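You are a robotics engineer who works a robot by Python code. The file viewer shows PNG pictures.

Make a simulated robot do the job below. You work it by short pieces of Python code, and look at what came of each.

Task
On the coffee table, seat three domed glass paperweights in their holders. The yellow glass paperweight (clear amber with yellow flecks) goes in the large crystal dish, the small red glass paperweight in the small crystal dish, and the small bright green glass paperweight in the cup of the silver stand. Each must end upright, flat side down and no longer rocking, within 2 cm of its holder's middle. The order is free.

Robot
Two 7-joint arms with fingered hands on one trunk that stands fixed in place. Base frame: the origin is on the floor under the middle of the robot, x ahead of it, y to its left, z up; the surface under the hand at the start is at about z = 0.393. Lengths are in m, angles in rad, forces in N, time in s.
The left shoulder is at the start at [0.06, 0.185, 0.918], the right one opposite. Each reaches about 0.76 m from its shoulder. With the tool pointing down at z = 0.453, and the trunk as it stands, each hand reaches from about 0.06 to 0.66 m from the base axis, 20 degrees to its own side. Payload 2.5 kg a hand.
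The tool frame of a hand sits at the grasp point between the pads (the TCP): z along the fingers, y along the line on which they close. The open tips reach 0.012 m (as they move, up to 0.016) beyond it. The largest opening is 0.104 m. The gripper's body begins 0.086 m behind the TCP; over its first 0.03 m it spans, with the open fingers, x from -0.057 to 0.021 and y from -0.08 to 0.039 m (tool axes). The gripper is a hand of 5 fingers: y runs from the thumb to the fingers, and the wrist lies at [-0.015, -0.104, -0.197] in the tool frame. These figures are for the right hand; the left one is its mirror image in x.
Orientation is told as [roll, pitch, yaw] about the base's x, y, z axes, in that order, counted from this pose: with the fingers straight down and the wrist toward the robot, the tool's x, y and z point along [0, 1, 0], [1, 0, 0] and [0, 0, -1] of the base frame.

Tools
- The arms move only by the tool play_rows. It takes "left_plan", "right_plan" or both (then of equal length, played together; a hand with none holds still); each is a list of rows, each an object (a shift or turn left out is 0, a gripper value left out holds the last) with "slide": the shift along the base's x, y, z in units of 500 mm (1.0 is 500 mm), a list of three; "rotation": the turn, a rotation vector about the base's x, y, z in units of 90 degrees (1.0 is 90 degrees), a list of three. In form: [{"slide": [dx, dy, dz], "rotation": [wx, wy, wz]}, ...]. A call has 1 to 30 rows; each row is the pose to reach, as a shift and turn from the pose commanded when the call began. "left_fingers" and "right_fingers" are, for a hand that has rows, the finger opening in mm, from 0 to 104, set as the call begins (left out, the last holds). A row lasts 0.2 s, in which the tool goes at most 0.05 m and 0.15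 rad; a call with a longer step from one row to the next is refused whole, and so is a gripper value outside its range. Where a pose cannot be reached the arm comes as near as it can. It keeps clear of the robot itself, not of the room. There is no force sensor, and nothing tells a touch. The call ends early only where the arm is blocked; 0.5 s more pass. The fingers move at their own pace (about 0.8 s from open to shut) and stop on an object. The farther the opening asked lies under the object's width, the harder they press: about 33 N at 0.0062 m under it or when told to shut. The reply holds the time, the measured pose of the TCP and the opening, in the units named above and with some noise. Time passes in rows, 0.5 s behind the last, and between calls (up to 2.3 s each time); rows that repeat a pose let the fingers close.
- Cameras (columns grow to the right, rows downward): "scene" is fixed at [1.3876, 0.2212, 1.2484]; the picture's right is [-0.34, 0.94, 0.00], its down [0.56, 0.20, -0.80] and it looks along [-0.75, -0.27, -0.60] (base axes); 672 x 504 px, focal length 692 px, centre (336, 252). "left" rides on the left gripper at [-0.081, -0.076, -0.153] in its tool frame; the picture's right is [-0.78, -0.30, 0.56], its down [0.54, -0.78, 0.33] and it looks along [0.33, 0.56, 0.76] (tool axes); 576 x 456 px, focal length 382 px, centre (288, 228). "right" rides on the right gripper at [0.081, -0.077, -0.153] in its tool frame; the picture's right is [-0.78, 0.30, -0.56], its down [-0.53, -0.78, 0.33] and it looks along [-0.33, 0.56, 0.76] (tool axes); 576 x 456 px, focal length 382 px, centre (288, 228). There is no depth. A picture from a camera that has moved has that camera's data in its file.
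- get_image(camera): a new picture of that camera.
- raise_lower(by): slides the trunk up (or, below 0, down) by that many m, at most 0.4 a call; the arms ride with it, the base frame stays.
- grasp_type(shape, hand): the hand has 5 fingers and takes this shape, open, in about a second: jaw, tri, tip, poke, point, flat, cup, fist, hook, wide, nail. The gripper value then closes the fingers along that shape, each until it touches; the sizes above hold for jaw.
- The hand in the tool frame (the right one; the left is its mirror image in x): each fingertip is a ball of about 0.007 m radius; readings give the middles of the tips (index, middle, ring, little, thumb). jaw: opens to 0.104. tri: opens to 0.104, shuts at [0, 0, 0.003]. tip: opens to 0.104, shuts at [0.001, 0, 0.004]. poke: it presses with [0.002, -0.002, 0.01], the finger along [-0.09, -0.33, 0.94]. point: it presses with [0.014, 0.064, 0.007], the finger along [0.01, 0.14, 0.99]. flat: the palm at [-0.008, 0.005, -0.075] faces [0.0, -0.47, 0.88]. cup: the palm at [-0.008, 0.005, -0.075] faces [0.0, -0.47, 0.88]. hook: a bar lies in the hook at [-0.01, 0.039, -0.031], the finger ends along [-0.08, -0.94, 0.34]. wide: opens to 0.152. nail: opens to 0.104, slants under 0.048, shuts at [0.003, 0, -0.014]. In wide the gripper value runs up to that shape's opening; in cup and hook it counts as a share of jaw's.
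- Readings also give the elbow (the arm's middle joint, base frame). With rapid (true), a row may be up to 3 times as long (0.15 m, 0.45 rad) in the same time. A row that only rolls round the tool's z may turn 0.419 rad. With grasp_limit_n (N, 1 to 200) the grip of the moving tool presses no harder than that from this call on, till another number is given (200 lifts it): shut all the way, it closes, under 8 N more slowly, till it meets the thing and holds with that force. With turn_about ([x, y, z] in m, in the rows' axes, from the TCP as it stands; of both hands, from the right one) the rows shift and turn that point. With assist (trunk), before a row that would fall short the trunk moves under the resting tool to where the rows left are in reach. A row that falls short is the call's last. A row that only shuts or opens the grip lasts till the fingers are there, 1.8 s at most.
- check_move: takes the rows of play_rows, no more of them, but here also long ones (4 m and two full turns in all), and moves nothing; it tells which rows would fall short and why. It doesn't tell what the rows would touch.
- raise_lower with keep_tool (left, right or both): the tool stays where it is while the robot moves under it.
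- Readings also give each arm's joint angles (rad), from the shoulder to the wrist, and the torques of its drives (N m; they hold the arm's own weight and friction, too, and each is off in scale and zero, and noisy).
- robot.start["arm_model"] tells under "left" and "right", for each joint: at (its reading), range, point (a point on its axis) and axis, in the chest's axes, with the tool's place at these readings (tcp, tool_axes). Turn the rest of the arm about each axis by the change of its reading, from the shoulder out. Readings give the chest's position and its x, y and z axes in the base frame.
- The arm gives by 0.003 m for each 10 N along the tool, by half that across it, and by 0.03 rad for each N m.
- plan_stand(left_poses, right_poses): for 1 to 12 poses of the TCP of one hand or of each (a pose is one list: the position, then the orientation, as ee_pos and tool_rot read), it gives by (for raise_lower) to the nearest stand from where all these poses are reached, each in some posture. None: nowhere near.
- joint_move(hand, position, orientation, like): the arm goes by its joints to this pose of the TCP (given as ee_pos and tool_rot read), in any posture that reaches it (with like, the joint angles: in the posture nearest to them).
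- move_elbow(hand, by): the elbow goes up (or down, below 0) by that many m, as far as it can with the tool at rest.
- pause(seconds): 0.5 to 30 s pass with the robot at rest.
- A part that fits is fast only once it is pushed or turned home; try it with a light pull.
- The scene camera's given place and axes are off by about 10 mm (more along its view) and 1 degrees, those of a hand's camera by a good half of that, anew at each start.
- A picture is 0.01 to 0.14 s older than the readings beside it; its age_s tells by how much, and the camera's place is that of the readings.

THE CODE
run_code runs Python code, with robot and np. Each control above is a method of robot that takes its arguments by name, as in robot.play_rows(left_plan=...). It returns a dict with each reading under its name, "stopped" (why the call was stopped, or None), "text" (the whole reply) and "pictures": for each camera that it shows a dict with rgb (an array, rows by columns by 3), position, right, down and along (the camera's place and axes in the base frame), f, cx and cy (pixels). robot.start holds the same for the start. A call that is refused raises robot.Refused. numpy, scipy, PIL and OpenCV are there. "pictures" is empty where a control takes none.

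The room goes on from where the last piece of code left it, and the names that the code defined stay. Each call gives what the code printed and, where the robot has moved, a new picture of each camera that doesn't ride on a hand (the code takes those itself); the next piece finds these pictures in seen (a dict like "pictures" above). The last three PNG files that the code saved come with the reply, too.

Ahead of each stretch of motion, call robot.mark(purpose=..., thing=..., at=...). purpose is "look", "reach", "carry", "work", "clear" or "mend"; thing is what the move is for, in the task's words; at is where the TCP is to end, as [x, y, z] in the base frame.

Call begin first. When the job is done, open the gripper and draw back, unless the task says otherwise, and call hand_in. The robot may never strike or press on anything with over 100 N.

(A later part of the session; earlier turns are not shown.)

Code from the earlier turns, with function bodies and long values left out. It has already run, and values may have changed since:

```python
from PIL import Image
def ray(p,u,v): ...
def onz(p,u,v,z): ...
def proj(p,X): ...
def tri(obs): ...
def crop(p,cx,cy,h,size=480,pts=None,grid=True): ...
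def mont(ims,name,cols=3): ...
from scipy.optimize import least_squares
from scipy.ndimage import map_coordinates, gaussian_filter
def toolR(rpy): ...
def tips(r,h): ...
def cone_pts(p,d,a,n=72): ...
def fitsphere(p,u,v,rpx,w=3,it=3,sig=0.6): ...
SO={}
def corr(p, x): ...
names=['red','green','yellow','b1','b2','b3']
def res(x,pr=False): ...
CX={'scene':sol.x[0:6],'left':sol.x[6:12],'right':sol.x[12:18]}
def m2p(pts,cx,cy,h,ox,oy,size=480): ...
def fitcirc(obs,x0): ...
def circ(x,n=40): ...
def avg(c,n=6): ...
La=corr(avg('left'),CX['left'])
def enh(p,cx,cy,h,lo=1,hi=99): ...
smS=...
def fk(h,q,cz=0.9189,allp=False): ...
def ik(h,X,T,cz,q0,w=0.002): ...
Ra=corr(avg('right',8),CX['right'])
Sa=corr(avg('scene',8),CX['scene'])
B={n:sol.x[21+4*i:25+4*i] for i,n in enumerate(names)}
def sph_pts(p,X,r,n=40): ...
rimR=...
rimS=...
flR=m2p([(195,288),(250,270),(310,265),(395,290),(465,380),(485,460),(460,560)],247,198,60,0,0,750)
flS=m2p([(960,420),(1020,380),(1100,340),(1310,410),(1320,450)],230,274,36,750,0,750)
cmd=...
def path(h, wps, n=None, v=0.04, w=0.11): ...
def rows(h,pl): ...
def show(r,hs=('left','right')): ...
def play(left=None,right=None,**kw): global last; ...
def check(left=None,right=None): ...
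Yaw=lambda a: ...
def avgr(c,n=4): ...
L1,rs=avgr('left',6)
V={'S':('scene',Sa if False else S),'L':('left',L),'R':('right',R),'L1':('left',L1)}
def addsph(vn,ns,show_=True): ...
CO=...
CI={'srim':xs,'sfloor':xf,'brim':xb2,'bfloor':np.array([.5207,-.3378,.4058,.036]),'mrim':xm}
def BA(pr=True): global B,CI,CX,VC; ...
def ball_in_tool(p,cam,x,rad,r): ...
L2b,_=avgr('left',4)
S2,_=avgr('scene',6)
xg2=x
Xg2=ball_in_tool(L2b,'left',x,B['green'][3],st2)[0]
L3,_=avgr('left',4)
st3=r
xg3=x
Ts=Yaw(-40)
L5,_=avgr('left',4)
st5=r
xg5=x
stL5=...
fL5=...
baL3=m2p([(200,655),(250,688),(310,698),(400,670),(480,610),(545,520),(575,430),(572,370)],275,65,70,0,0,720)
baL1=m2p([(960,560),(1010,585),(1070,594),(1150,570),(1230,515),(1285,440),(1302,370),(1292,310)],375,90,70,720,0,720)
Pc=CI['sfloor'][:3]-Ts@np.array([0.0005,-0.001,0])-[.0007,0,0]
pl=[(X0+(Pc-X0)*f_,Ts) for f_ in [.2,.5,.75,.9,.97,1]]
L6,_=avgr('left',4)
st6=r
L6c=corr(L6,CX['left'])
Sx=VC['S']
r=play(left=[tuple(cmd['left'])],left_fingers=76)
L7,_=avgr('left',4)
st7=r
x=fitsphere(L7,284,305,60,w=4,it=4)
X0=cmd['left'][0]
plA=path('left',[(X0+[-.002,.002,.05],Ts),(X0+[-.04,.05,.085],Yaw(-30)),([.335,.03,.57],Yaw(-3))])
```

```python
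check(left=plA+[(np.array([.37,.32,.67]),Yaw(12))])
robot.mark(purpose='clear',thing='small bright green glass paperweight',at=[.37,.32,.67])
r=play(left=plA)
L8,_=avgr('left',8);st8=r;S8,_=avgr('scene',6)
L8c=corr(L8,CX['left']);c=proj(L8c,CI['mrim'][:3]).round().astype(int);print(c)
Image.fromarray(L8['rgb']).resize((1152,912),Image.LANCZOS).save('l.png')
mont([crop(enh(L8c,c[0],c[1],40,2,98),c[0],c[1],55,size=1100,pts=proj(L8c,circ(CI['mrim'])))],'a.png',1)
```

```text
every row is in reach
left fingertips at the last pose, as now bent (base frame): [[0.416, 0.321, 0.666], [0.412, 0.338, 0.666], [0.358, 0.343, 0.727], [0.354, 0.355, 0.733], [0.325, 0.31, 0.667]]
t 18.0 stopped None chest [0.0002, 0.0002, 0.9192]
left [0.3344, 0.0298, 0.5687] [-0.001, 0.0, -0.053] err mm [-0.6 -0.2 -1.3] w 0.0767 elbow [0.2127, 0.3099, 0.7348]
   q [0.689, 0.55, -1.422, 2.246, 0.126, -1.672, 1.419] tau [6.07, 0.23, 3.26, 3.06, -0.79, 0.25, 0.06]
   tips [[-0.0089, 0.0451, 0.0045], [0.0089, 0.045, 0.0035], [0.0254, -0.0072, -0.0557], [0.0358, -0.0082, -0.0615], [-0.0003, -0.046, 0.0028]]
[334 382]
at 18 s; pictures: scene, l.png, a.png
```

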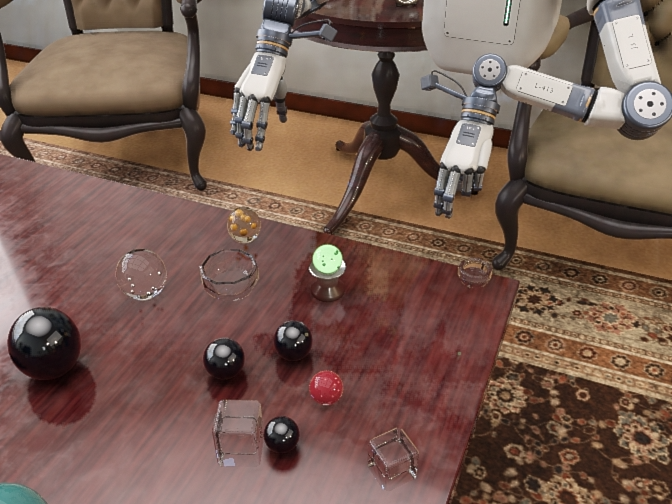

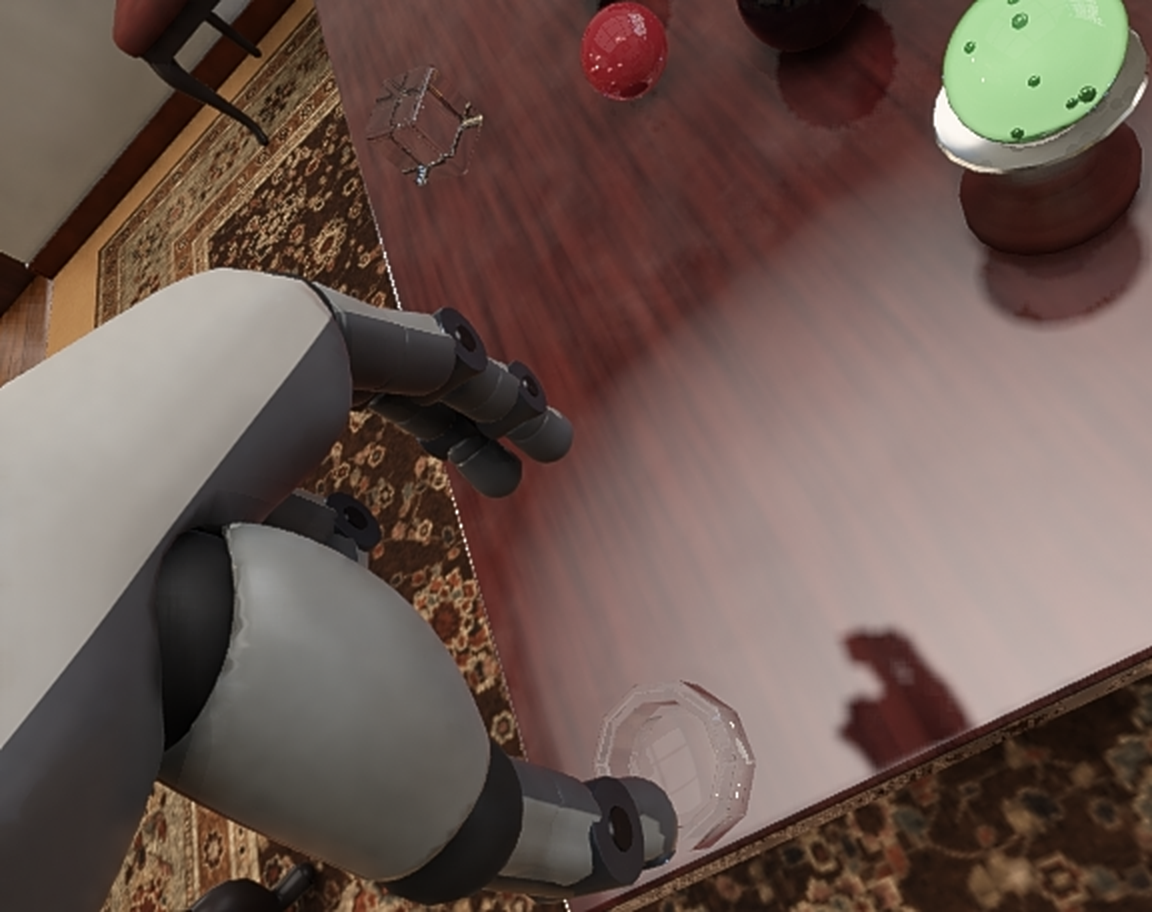

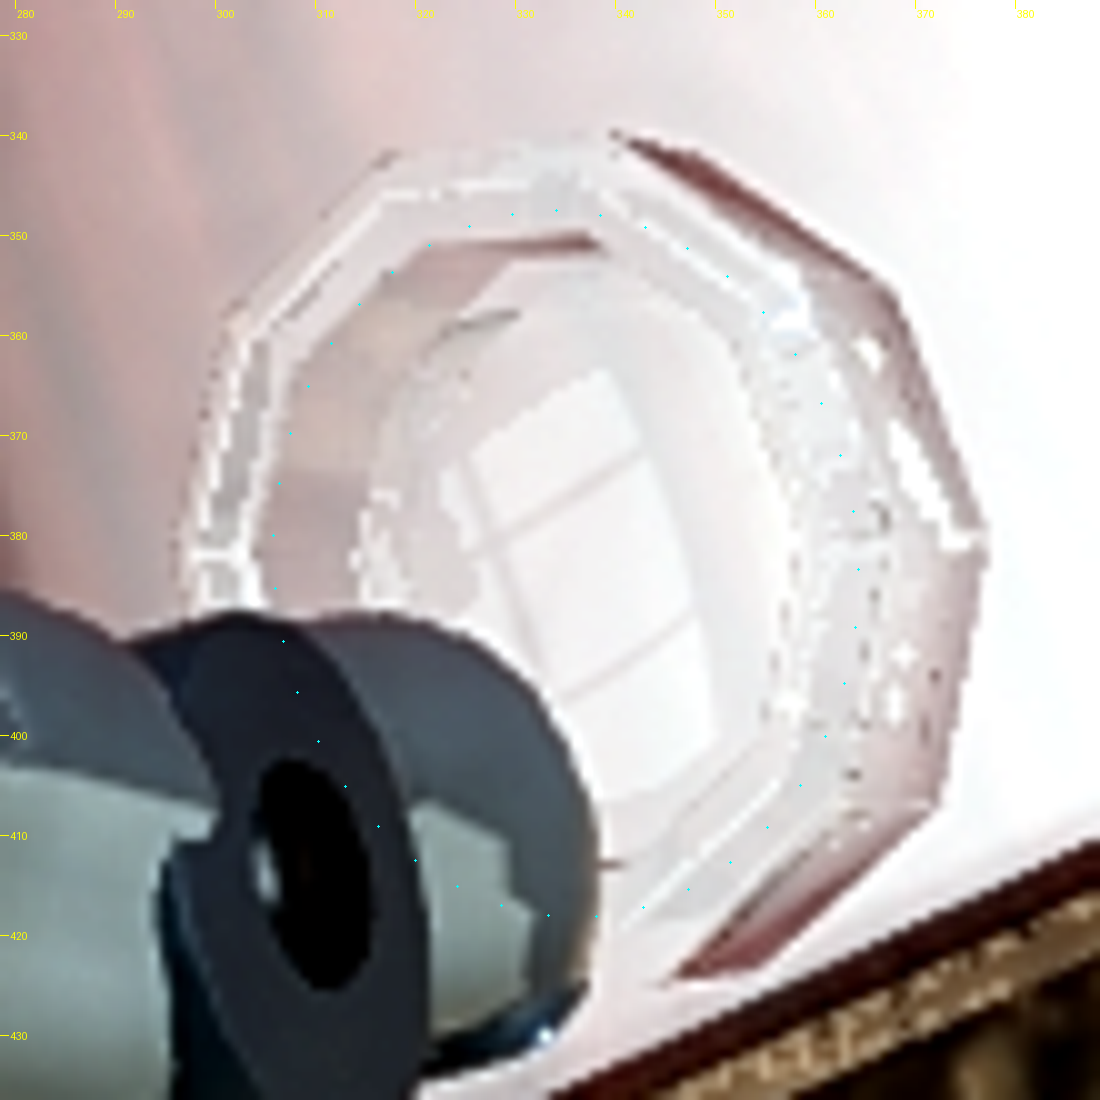

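```python
V['L8']=('left',L8)
SO['red','L8']=fitsphere(L8,311.5,25,22.5,w=2)
mL8=m2p([(408,220),(588,203),(775,300),(845,538),(815,790),(670,915),(225,552),(270,357)],334,382,55,0,0,1100)
mL8in=m2p([(430,243),(595,232),(810,545),(785,780),(250,555),(290,370)],334,382,55,0,0,1100)
mL8out=m2p([(385,195),(580,175),(795,275),(880,530),(845,800),(200,550),(250,345)],334,382,55,0,0,1100)
CO['mrim']=[('S',smS),('L8',mL8)]
bL5=m2p([(268,303),(528,118),(1028,195),(1040,450),(820,755),(487,938),(212,935),(88,765),(105,555)],390,70,85,0,0,1190)
bL5in=m2p([(280,320),(537,145),(1010,205),(1015,450),(805,735),(480,912),(205,908),(105,755),(125,560)],390,70,85,0,0,1190)
bfL5=m2p([(352,880),(358,755),(470,590),(640,490),(840,468)],390,70,85,0,0,1190)
CO['brim']=[('S',rimS),('R',rimR),('L5',bL5)];CO['bfloor']=[('S',flS),('R',flR),('L5',bfL5)]
BA()
rad=lambda vn,pts,c,z:np.round([np.linalg.norm(onz(VC[vn],u,v,z)[:2]-c[:2])*1000 for u,v in pts],1)
m=CI['mrim'];b=CI['brim']
print('small in',rad('L8',mL8in,m,m[2]),'out',rad('L8',mL8out,m,m[2]))
print('big in',rad('L5',bL5in,b,b[2]),'mid',rad('L5',bL5,b,b[2]))
print('big vertex angles',np.round([np.degrees(np.arctan2(*(onz(VC['L5'],u,v,b[2])[:2]-b[:2])[::-1])) for u,v in bL5in]))
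mfL8=m2p([(355,555),(365,450),(400,380),(450,315),(510,265)],334,382,55,0,0,1100)
mfS=m2p([(230,335),(280,310),(340,300),(410,312),(470,330),(520,370)],475,272,25,0,0,750)
for z in [.402,.405,.408,.411,.414]: print(z,rad('L8',mfL8,m,z),rad('S',mfS,m,z))
mont([crop(enh(L8,334,382,40,20,98),334,382,55,size=720,pts=proj(VC['L8'],circ(m))),crop(enh(La,413,425,40,3,99.7),413,425,50,size=720,pts=proj(VC['L'],circ(m))),crop(enh(S8,475,272,22),475,272,25,size=720,pts=proj(VC['S'],circ(m))),crop(S8,328,270,30,size=720,pts=proj(VC['S'],circ(CI['srim'])))],'a.png',2)
```

```text
red [ 0.7097 -0.0635  0.4215] 0.0267 bottom 0.3949
   green [ 0.3644 -0.0012  0.4206] 0.0273 bottom 0.3933
   yellow [ 0.3743 -0.3835  0.4322] 0.0351 bottom 0.3972
   b1 [ 0.6402 -0.1521  0.4277] 0.0327 bottom 0.3949
   b2 [ 0.7179 -0.2411  0.4273] 0.0327 bottom 0.3946
   b3 [ 0.8169 -0.0904  0.4209] 0.0258 bottom 0.3951
   green2 [ 0.3463 -0.0535  0.4202] 0.0276 bottom 0.3926
   srim [ 0.4652 -0.1606  0.4542  0.0338] [0.7, 1.1, 0.7, 0.7]
   sfloor [ 0.4649 -0.1602  0.4466  0.0171] [0.4, 0.3, 0.6, 0.2]
   brim [ 0.5208 -0.3372  0.4465  0.051 ] [0.7, 1.1, 0.9]
   bfloor [ 0.5217 -0.3375  0.4077  0.0357] [0.7, 0.8, 0.4]
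   mrim [0.3308 0.0899 0.4237 0.0278] [0.5, 0.8]
[ 0.0039 -0.0024 -0.0047 -0.0125 -0.0235 -0.0117  0.0022  0.0001  0.0123
 -0.0015 -0.0053 -0.0082 -0.002   0.0039 -0.0027 -0.0041 -0.0087 -0.0087
  0.0009  0.0006 -0.0023] 36.5
small in [25.1 25.  24.1 26.1 25.4 25.8] out [30.3 29.  31.4 29.9 30.7 30.2 30.2]
big in [48.2 48.  49.4 49.2 48.1 48.1 49.7 48.1 47.7] mid [51.9 52.6 51.  51.4 51.  51.2 51.9 50.3 50.9]
big vertex angles [ -31.  -69. -141. -175.  149.  110.   72.   39.    7.]
0.402 [28.1 28.5 27.7 27.2 27. ] [27.4 29.8 31.2 30.6 30.7 28.4]
0.405 [26.4 26.8 26.2 25.9 26. ] [24.7 26.3 27.4 26.8 27.1 25.6]
0.408 [24.6 25.1 24.6 24.6 25.1] [22.4 23.  23.7 22.9 23.7 23. ]
0.411 [22.8 23.4 23.1 23.4 24.3] [20.5 19.9 19.9 19.1 20.3 20.9]
0.414 [21.1 21.8 21.7 22.3 23.5] [19.2 17.1 16.2 15.3 17.2 19.2]
at 18 s; pictures: a.png
```

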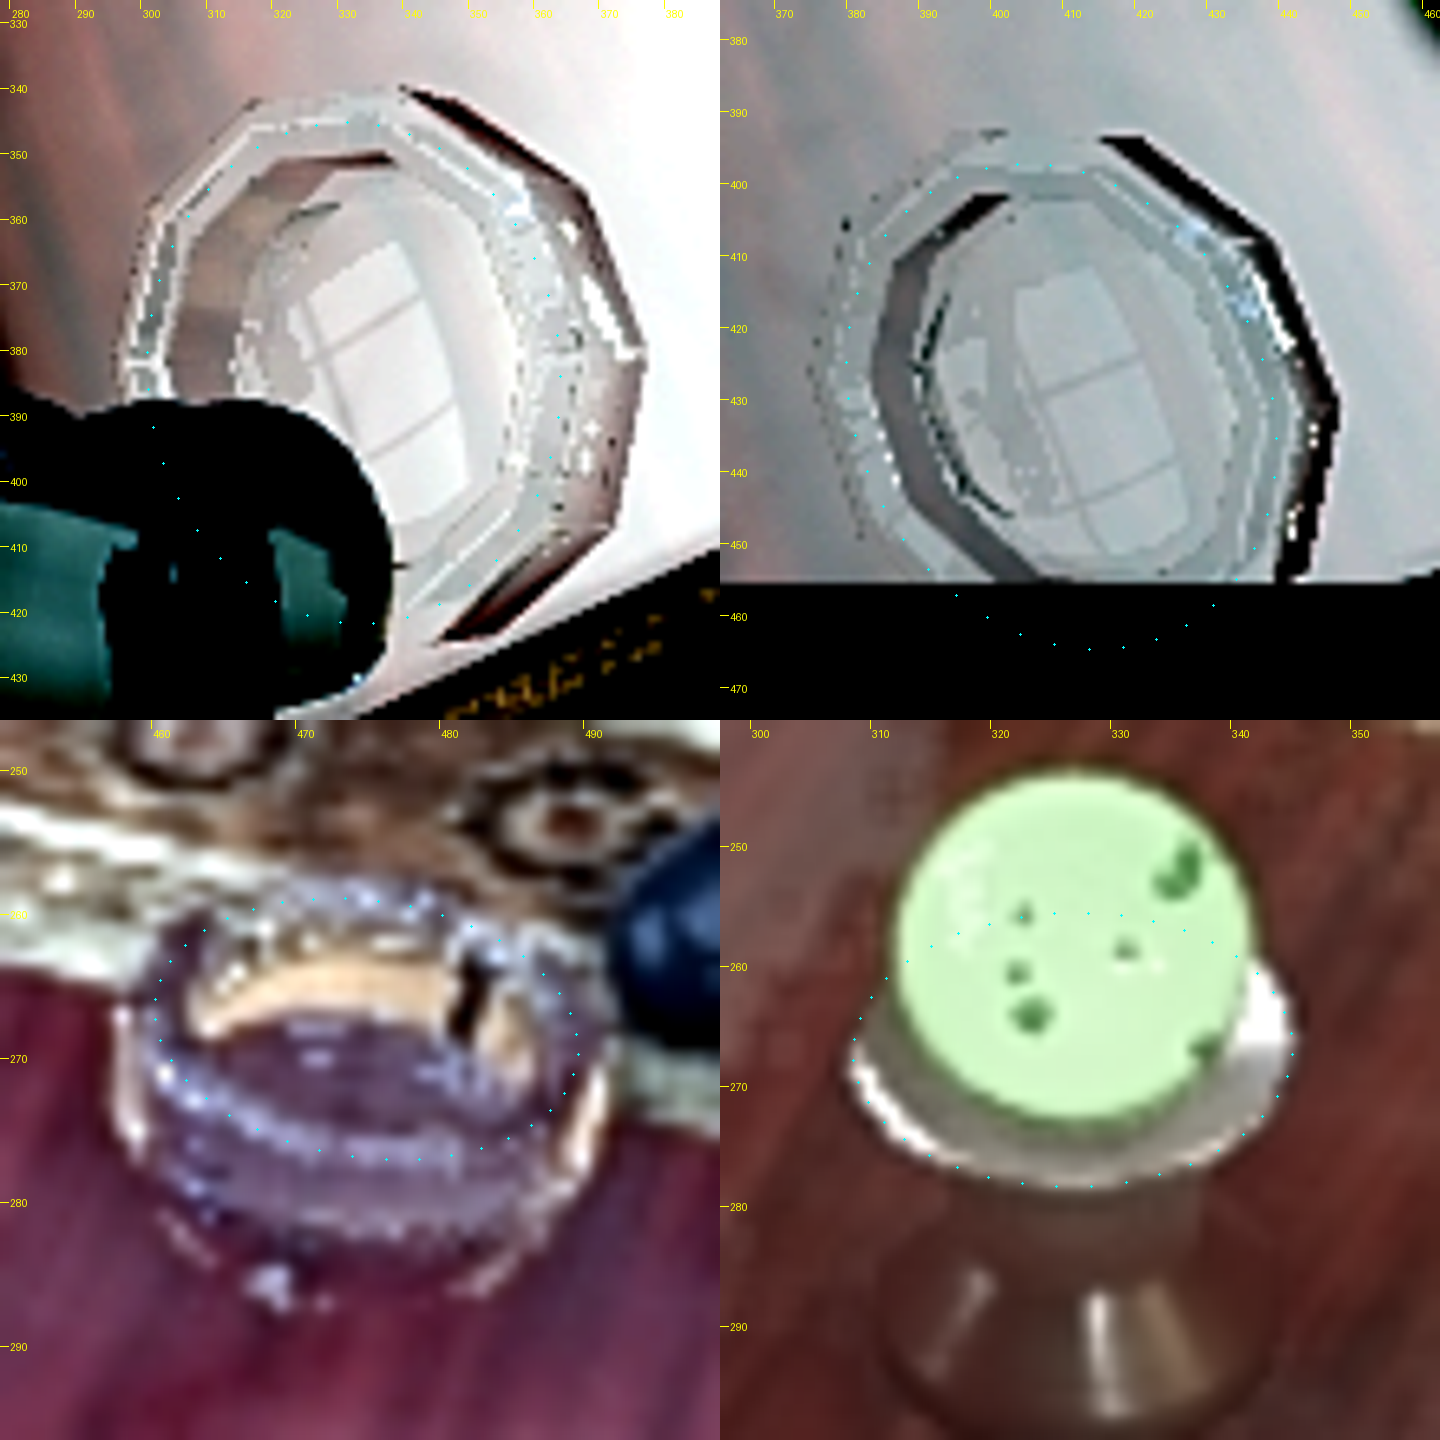

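```python
Y=B['yellow'][:3].copy();Ty=Yaw(-5)
S8c=corr(S8,CX['scene']);print('yellow now in scene',fitsphere(S8,243.5,225,17.5).round(2),SO['yellow','S'].round(2))
check(right=path('right',[(Y+[0,0,.09],Ty),(Y+[0,0,.013],Ty),(Y+[0,0,.09],Ty),([.521,-.337,.52],Yaw(4)),([.521,-.337,.455],Yaw(4))]))
robot.mark(purpose='reach',thing='yellow glass paperweight',at=[float(Y[0]),float(Y[1]),float(Y[2]+.013)])
r=robot.grasp_type(shape='tri',hand='right')
pL=path('left',[([.37,.32,.67],Yaw(12))],v=.042);pR=path('right',[(Y+[0,0,.085],Ty)],n=len(pL))
r=play(left=pL,right=pR,right_fingers=94)
R1,_=avgr('right',6);sr1=r;V['R1']=('right',R1)
Image.fromarray(R1['rgb']).resize((1152,912),Image.LANCZOS).save('r.png')
addsph('R1',['yellow'])
```

```text
yellow now in scene [2.4359e+02 2.2502e+02 2.0000e-02] [2.4361e+02 2.2508e+02 2.0000e-02]
every row is in reach
right fingertips at the last pose, as now bent (base frame): [[0.578, -0.327, 0.452], [0.581, -0.344, 0.451], [0.582, -0.361, 0.455], [0.581, -0.376, 0.474], [0.462, -0.341, 0.453]]
t 21.6 stopped None chest [0.0002, 0.0002, 0.9192]
left [0.3711, 0.32, 0.6704] [0.001, 0.005, 0.207] err mm [ 1.1 -0.   0.4] w 0.0767 elbow [0.0573, 0.456, 0.9336]
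   q [0.754, 1.681, -1.026, 2.321, 0.845, -0.972, 1.145] tau [4.32, 4.13, 4.58, 0.43, -0.49, 0.25, 0.09]
   tips [[-0.0089, 0.0451, 0.0045], [0.0089, 0.045, 0.0035], [0.0254, -0.0072, -0.0557], [0.0358, -0.0082, -0.0615], [-0.0003, -0.046, 0.0028]]
right [0.3737, -0.383, 0.517] [0.003, -0.002, -0.082] err mm [-0.6  0.5 -0.2] w 0.0958 elbow [0.0105, -0.3901, 0.7505]
   q [-0.393, 0.84, 0.204, 1.817, 0.749, -0.852, 0.176] tau [2.4, 4.63, 4.61, 2.83, -0.22, 0.98, 0.04]
   tips [[0.0082, 0.054, 0.0037], [-0.0084, 0.0541, 0.0045], [-0.0252, -0.0077, -0.0551], [-0.0367, -0.0083, -0.0622], [0.0002, -0.0549, 0.004]]
yellow R1 [2.254188e+02 3.148644e+02 1.321000e-01] pred [224.5 315.9] 0.1335
at 22 s; pictures: scene, r.png, b.png
```

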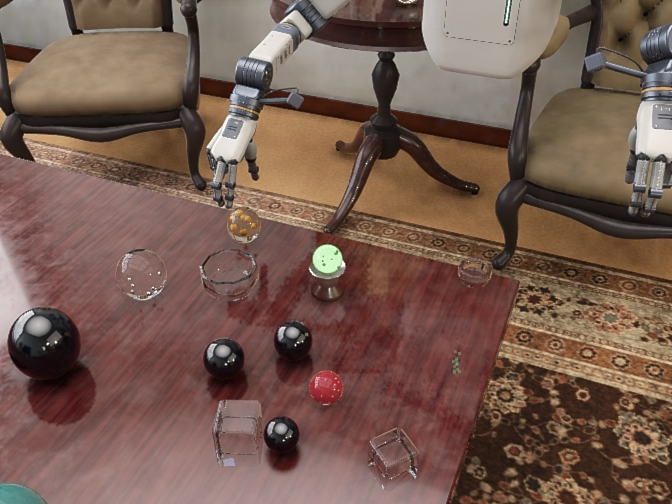

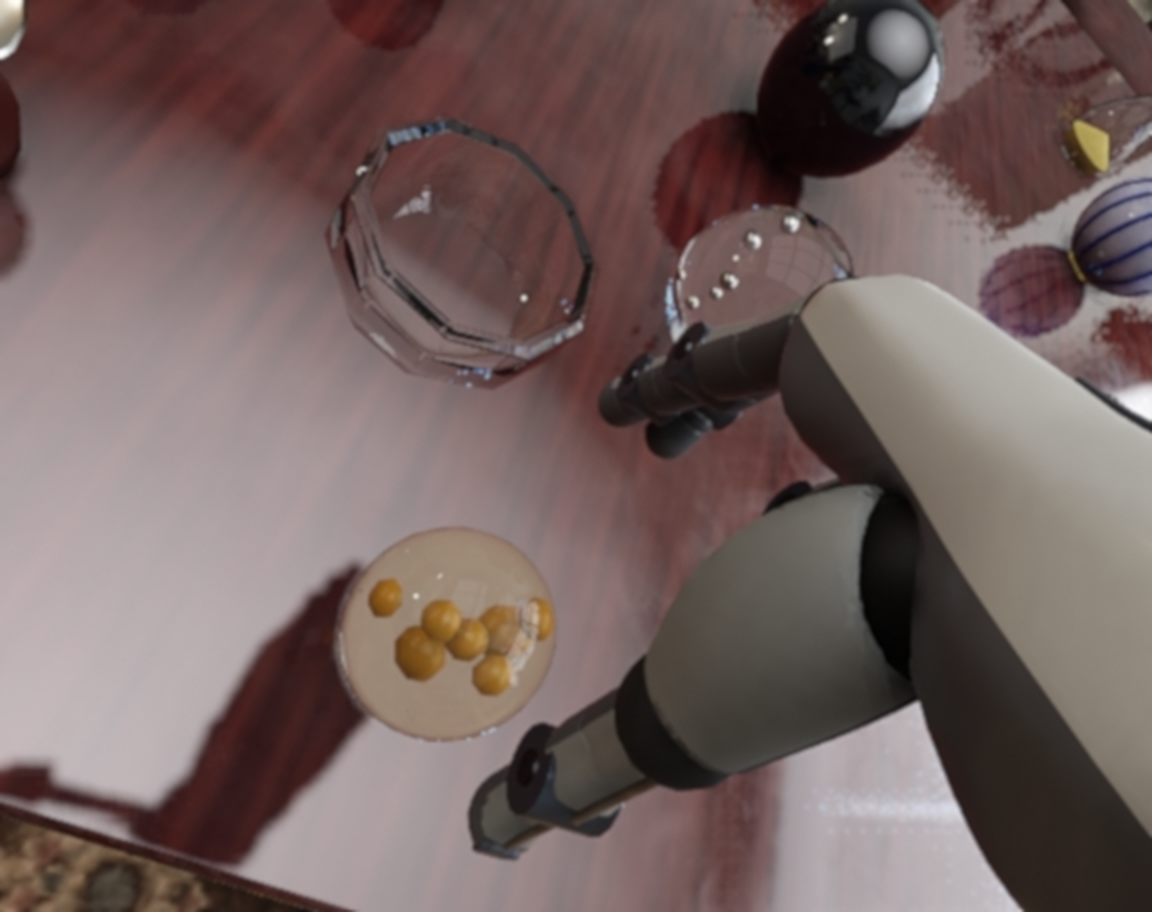

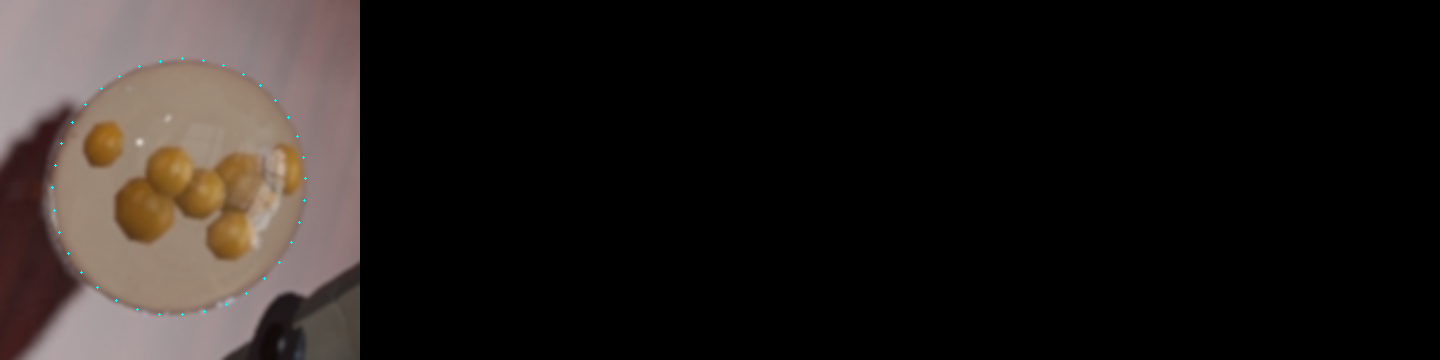

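```python
mont([crop(R1,223,316,65,size=780),crop(R1,231,127,75,size=780,pts=np.vstack([proj(corr(R1,CX['right']),circ(CI['brim'])),proj(corr(R1,CX['right']),circ(CI['bfloor']))]))],'a.png',2)
mont([crop(enh(Sa,243,225,20),243,225,26,size=780),crop(Ra,233,332,45,size=780)],'b.png',2)
```

```text
at 22 s; pictures: a.png, b.png
```

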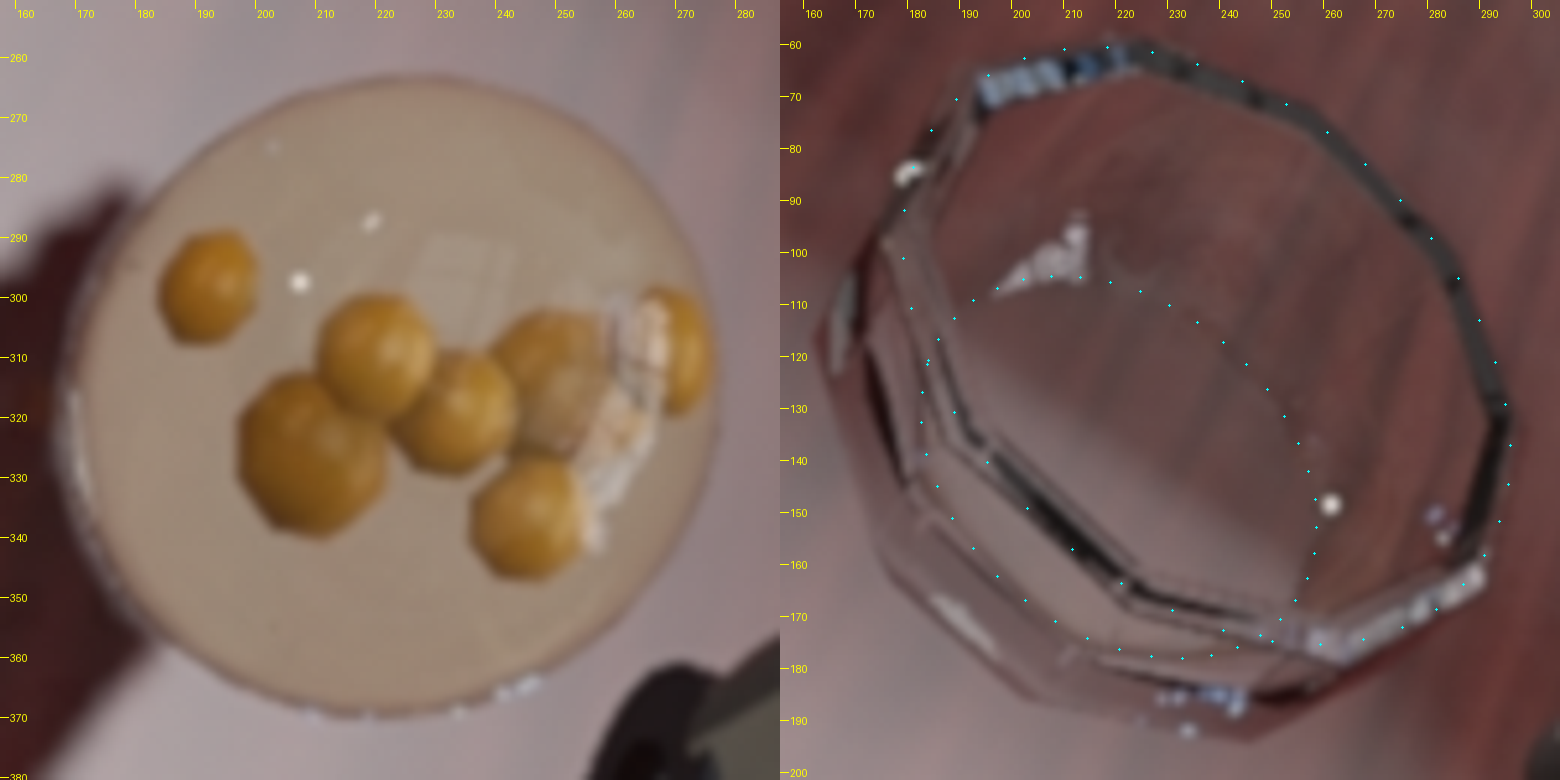

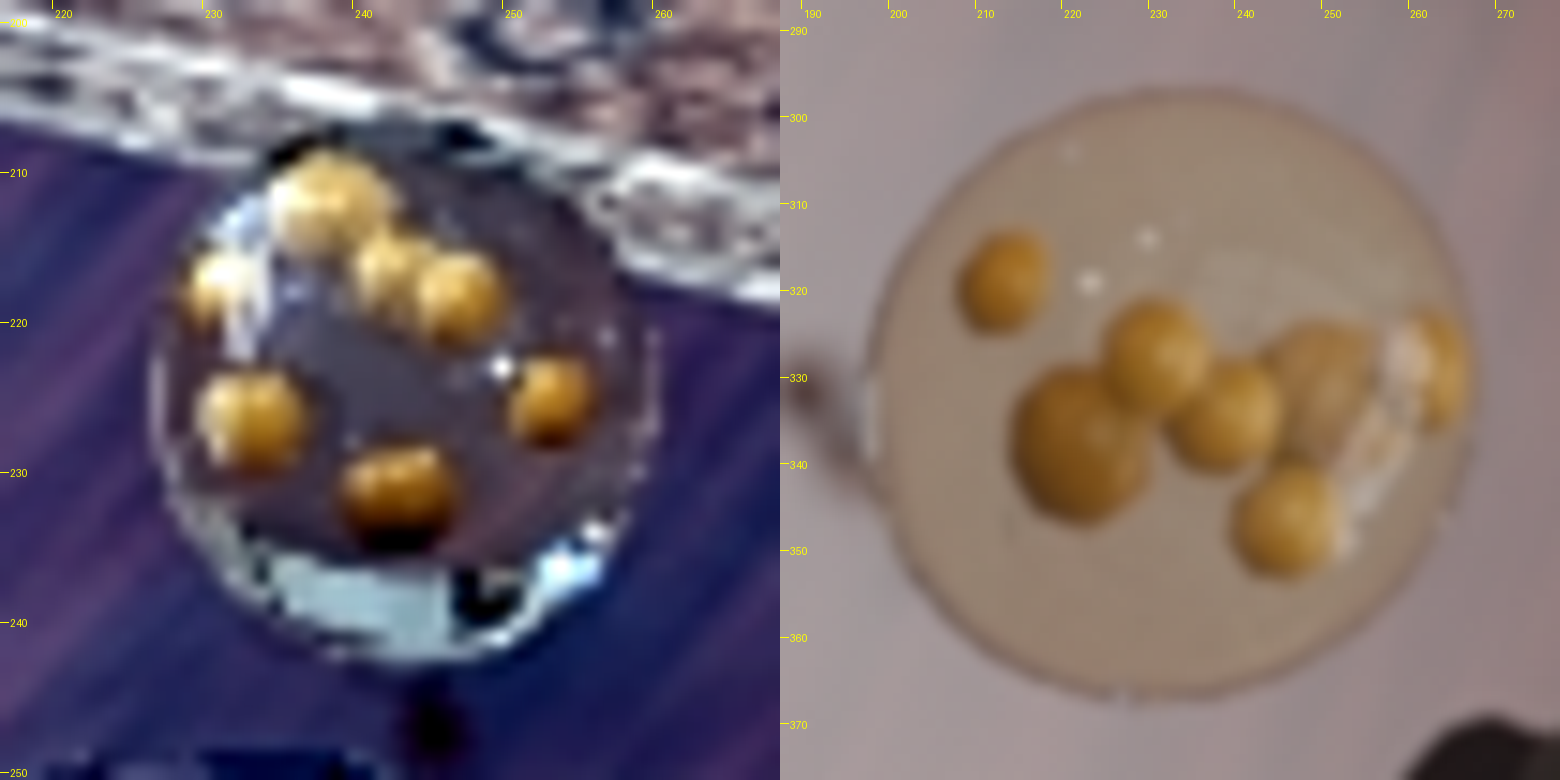

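```python
bR1=m2p([(985,95),(1140,58),(1310,118),(1440,255),(1500,420),(1472,572),(1335,645),(1135,595),(960,440),(900,245)],231,127,75,780,0,780)
CO['brim'].append(('R1',bR1))
yo={'R1':m2p([(410,73),(530,92),(630,158),(695,260),(720,380),(695,510),(620,620),(520,688),(380,717),(250,690),(140,620),(80,520),(55,410),(75,285),(150,180),(270,98)],223,316,65,0,0,780),
'R':m2p([(1185,85),(1310,112),(1410,190),(1465,290),(1477,400),(1440,530),(1360,630),(1270,682),(1160,703),(1030,675),(930,595),(875,490),(862,390),(895,260),(975,160),(1080,102)],233,332,45,780,0,780),
'S':m2p([(400,118),(490,130),(570,180),(630,270),(660,380),(645,500),(585,595),(510,650),(420,668),(310,648),(220,580),(165,490),(148,390),(175,275),(225,200),(300,140)],243,225,26,0,0,780)}
def ell_res(p,pts,X,a,c):
    sc=np.array([1,1,a/c]);o=(p['position']-X)*sc;out=[]
    for u,v in pts:
        dd=ray(p,u,v)*sc;dd/=np.linalg.norm(dd);out.append((np.linalg.norm(np.cross(o,dd))-a)*p['f']/np.linalg.norm(o))
    return np.array(out)
def fitell():
    s=least_squares(lambda x:np.concatenate([ell_res(VC[k],yo[k],x[:3],x[3],x[4]) for k in yo]),[*B['yellow'][:3],.034,.037],x_scale=.01)
    print(s.x.round(4),s.fun.round(1));return s.x
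def dircenter(p,pts):
    D=np.array([ray(p,*e) for e in pts]);uv=np.mean(pts,0)
    return least_squares(lambda x:(np.arccos(D@ray(p,x[0],x[1]))-x[2])*p['f'],[uv[0],uv[1],.1],x_scale=[1,1,.002]).x
for k in yo:
    o=dircenter(V[k][1],yo[k]);print(k,o,SO['yellow',k]);SO['yellow',k]=o
SO['yellow','S'][2]*=0.98
BA();ye=fitell()
print(((ye[:3]-sr1['right_ee_pos'])@toolR(sr1['right_tool_rot'])).round(4))
```

```text
R1 [2.23601241e+02 3.14481212e+02 1.34380312e-01] [2.25418762e+02 3.14864447e+02 1.32140550e-01]
R [2.32944034e+02 3.31032370e+02 8.69801916e-02] [2.32707209e+02 3.31374434e+02 8.73776468e-02]
S [2.43662067e+02 2.24752886e+02 2.53117079e-02] [2.43613010e+02 2.25079102e+02 2.44180686e-02]
   red [ 0.7096 -0.0633  0.4212] 0.0267 bottom 0.3946
   green [ 0.3643 -0.001   0.4205] 0.0273 bottom 0.3932
   yellow [ 0.3747 -0.383   0.4329] 0.0352 bottom 0.3978
   b1 [ 0.6402 -0.1518  0.4274] 0.0327 bottom 0.3946
   b2 [ 0.718  -0.2407  0.4269] 0.0328 bottom 0.3942
   b3 [ 0.8169 -0.0902  0.4205] 0.0258 bottom 0.3947
   green2 [ 0.3463 -0.0533  0.42  ] 0.0276 bottom 0.3924
   srim [ 0.4652 -0.1604  0.4539  0.0338] [0.7, 1.1, 0.6, 0.7]
   sfloor [ 0.4649 -0.16    0.4463  0.0171] [0.4, 0.3, 0.6, 0.3]
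   brim [ 0.5209 -0.3374  0.4458  0.051 ] [0.7, 1.2, 0.9, 1.1]
   bfloor [ 0.5217 -0.3374  0.4073  0.0357] [0.7, 0.8, 0.4]
   mrim [0.3306 0.0901 0.4236 0.0277] [0.5, 0.8]
[ 0.0039 -0.0023 -0.0048 -0.0125 -0.0235 -0.0125  0.0023  0.0002  0.0125
 -0.002  -0.0053 -0.008  -0.0012  0.0042 -0.0026 -0.0036 -0.0105 -0.0088
  0.0008  0.0006 -0.0021] 39.6
[ 0.3745 -0.3828  0.4326  0.0346  0.0392] [-0.7  0.1  0.2 -0.2  0.2  0.6  0.5  0.1 -0.6 -1.   0.  -0.   1.   1.8
  0.6  0.  -0.6 -0.5 -0.4 -0.2 -0.1  0.1  0.4  0.2  0.  -0.2 -0.7 -0.8
 -0.7 -0.4 -0.4 -0.6 -0.   0.3  0.3 -0.1  0.   0.2  0.1  0.2  0.   0.2
  0.2  0.3  0.2 -0.1 -0.2 -0. ]
[0.     0.0006 0.0844]
at 22 s; pictures: none, as the robot has not moved
```

```python
Y=ye[:3].copy()
robot.mark(purpose='reach',thing='yellow glass paperweight',at=[float(Y[0]),float(Y[1]),float(Y[2]+.012)])
r=play(right=path('right',[(Y+[0.0005,0,.0125],Ty)],v=.028))
R2,_=avgr('right',6);sr2=r
def ell_outline(p,X,a,c,n=60):
    sc=np.array([1,1,a/c]);o=(p['position']-X)*sc;D=np.linalg.norm(o);dd=-o/D
    e1=np.cross(dd,p['down']);e1/=np.linalg.norm(e1);e2=np.cross(dd,e1);t=np.linspace(0,2*np.pi,n,endpoint=False);al=np.arcsin(a/D)
    Dd=(dd*np.cos(al)+np.sin(al)*(np.outer(np.cos(t),e1)+np.outer(np.sin(t),e2)))/sc
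    return proj(p,p['position']+Dd)
R2c=corr(R2,CX['right'])
mont([crop(R2c,285,300,130,size=1040,pts=ell_outline(R2c,Y,ye[3],ye[4]))],'a.png',1)
```

```text
t 23.1 stopped None chest [0.0002, 0.0002, 0.9192]
right [0.374, -0.3828, 0.4437] [0.003, 0.0, -0.084] err mm [-1.  -0.  -1.4] w 0.0958 elbow [0.0223, -0.3703, 0.722]
   q [-0.29, 0.738, 0.045, 1.566, 0.71, -0.663, 0.068] tau [2.94, 4.69, 4.08, 3.28, -0.14, 0.97, 0.03]
   tips [[0.0082, 0.054, 0.0037], [-0.0084, 0.0541, 0.0045], [-0.0252, -0.0077, -0.0551], [-0.0367, -0.0083, -0.0622], [0.0002, -0.0549, 0.004]]
at 23 s; pictures: scene, a.png
```

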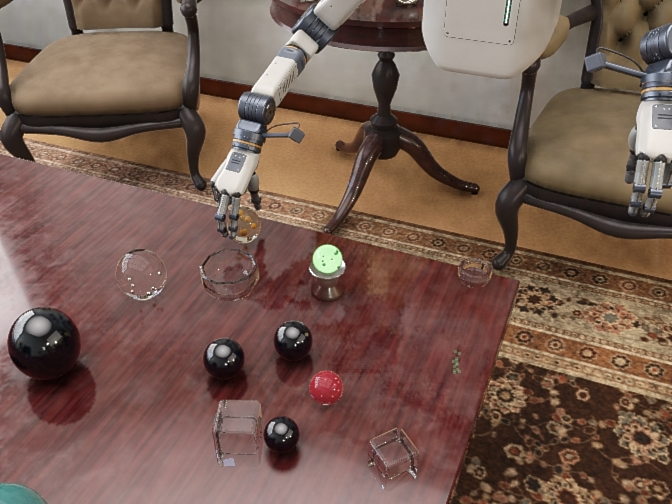

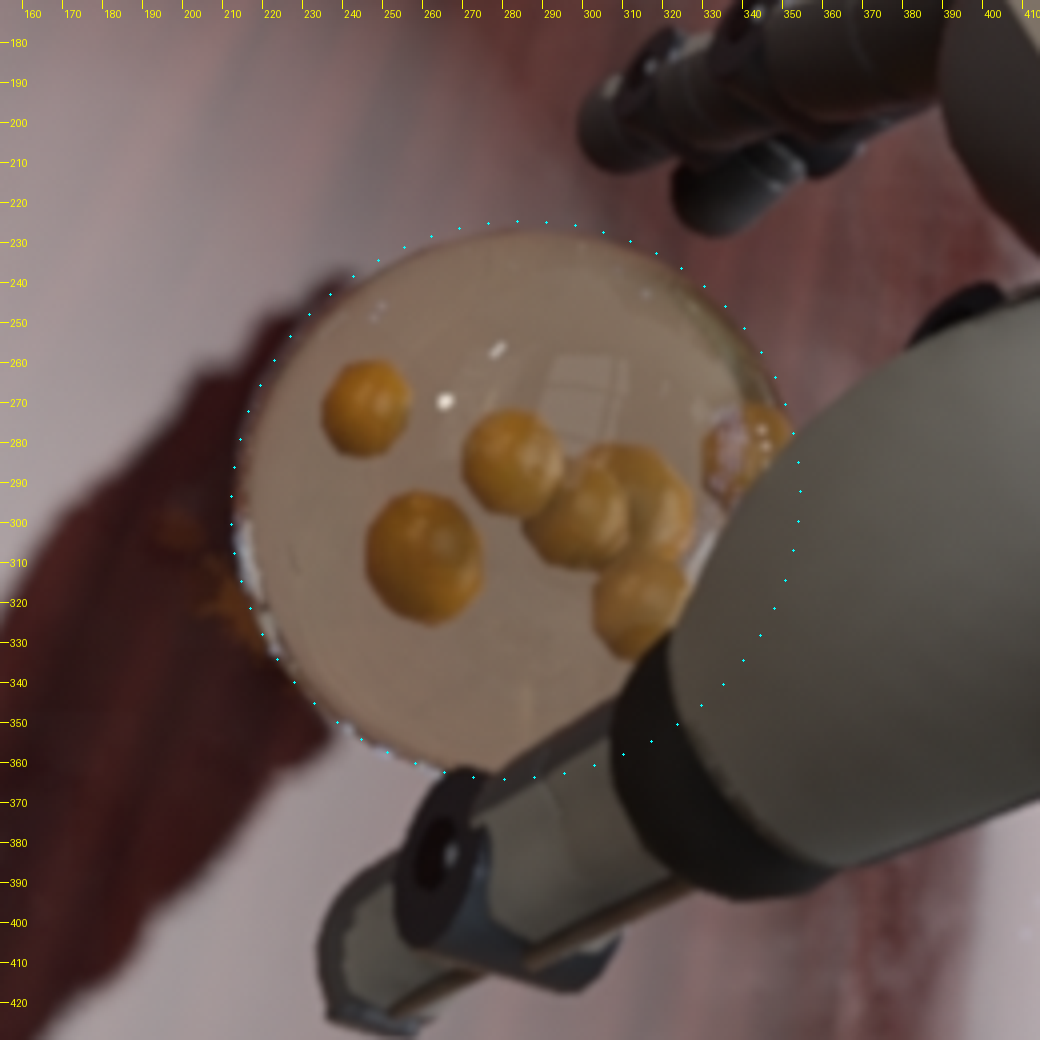

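```python
r=play(right=[tuple(cmd['right'])],right_fingers=0,grasp_limit_n=20)
R3,_=avgr('right',6);sr3=r
R3c=corr(R3,CX['right'])
mont([crop(R2c,285,300,130,size=780,pts=ell_outline(R2c,Y,ye[3],ye[4])),crop(R3c,285,300,130,size=780,pts=ell_outline(R2c,Y,ye[3],ye[4]))],'a.png',2)
```

```text
t 25.2 stopped None chest [0.0002, 0.0002, 0.9191]
right [0.3754, -0.3843, 0.4431] [0.003, -0.002, -0.084] err mm [ 0.4 -1.5 -2. ] w 0.0626 elbow [0.0223, -0.3703, 0.722]
   q [-0.29, 0.74, 0.047, 1.569, 0.709, -0.663, 0.07] tau [3.01, 4.72, 3.51, 2.43, -0.05, 0.71, -0.02]
   tips [[0.0099, 0.035, 0.0043], [-0.009, 0.0368, 0.0042], [-0.0252, -0.0077, -0.0551], [-0.0367, -0.0083, -0.0622], [0.0005, -0.0396, 0.0027]]
at 25 s; pictures: scene, a.png
```

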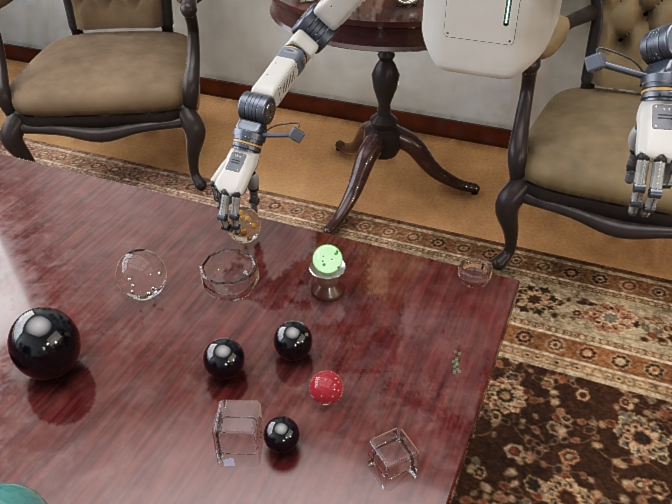

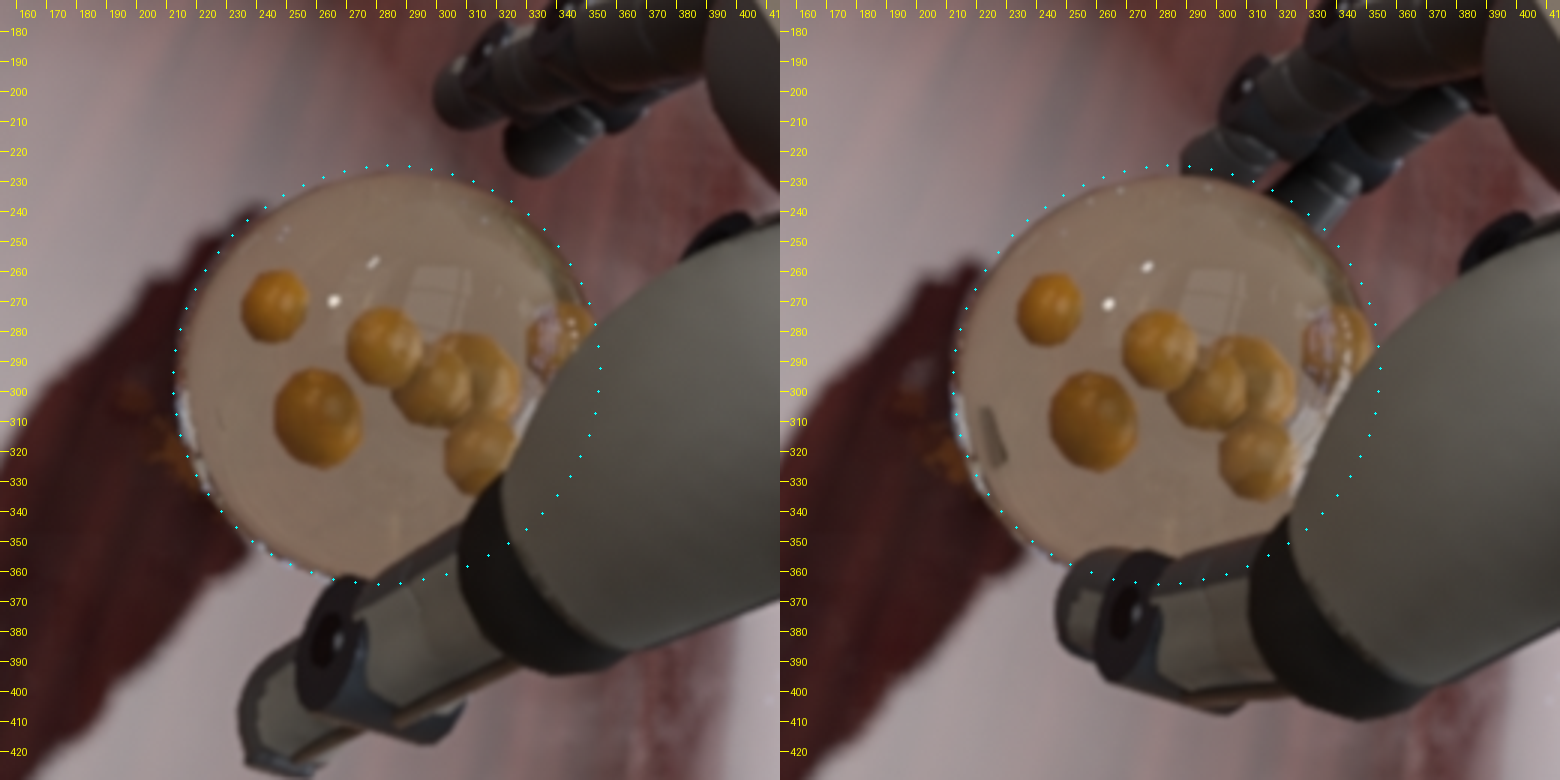

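```python
robot.mark(purpose='carry',thing='yellow glass paperweight',at=[.521,-.337,.457])
X0=cmd['right'][0].copy();Xpick=X0.copy()
r=play(right=[(X0+[0,0,z],Ty) for z in [.004,.011,.018]])
R4,_=avgr('right',6);sr4=r
mont([crop(R3c,285,300,130,size=780,pts=ell_outline(R2c,Y,ye[3],ye[4])),crop(R4,285,300,130,size=780,pts=ell_outline(R2c,Y,ye[3],ye[4]))],'a.png',2)
def flecks(p,init):
    out=[]
    a=gaussian_filter(p['rgb'].astype(float),(1,1,0));s=(a[...,0]-a[...,2])/(a[...,0]+1)
    for u,v,rr in init:
        for k in range(4):
            yy,xx=np.mgrid[:s.shape[0],:s.shape[1]];m=((xx-u)**2+(yy-v)**2<rr**2)&(s>.55);u,v=xx[m].mean(),yy[m].mean()
        out.append((round(u,1),round(v,1),int(m.sum())))
    return out
fi=[(245,272,18),(260,309,20)]
for p in [R2,R3,R4]: print(flecks(p,fi))
```

```text
t 26.4 stopped None chest [0.0004, 0.0, 0.9191]
right [0.373, -0.3818, 0.4627] [0.001, 0.0, -0.084] err mm [-2.   1.  -0.4] w 0.0512 elbow [0.0189, -0.3727, 0.7297]
   q [-0.319, 0.761, 0.084, 1.646, 0.702, -0.719, 0.11] tau [4.11, 6.21, 5.3, 4.41, 0.06, 1.4, 0.09]
   tips [[0.009, 0.0331, 0.0039], [-0.009, 0.0325, 0.0042], [-0.0251, -0.0073, -0.0642], [-0.0359, -0.0074, -0.0693], [-0.0002, -0.036, 0.0028]]
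[(np.float64(246.1), np.float64(271.5), 390), (np.float64(260.6), np.float64(308.8), 713)]
[(np.float64(244.6), np.float64(272.6), 383), (np.float64(259.0), np.float64(309.9), 698)]
[(np.float64(243.6), np.float64(273.8), 378), (np.float64(256.8), np.float64(310.8), 674)]
at 26 s; pictures: scene, a.png
```

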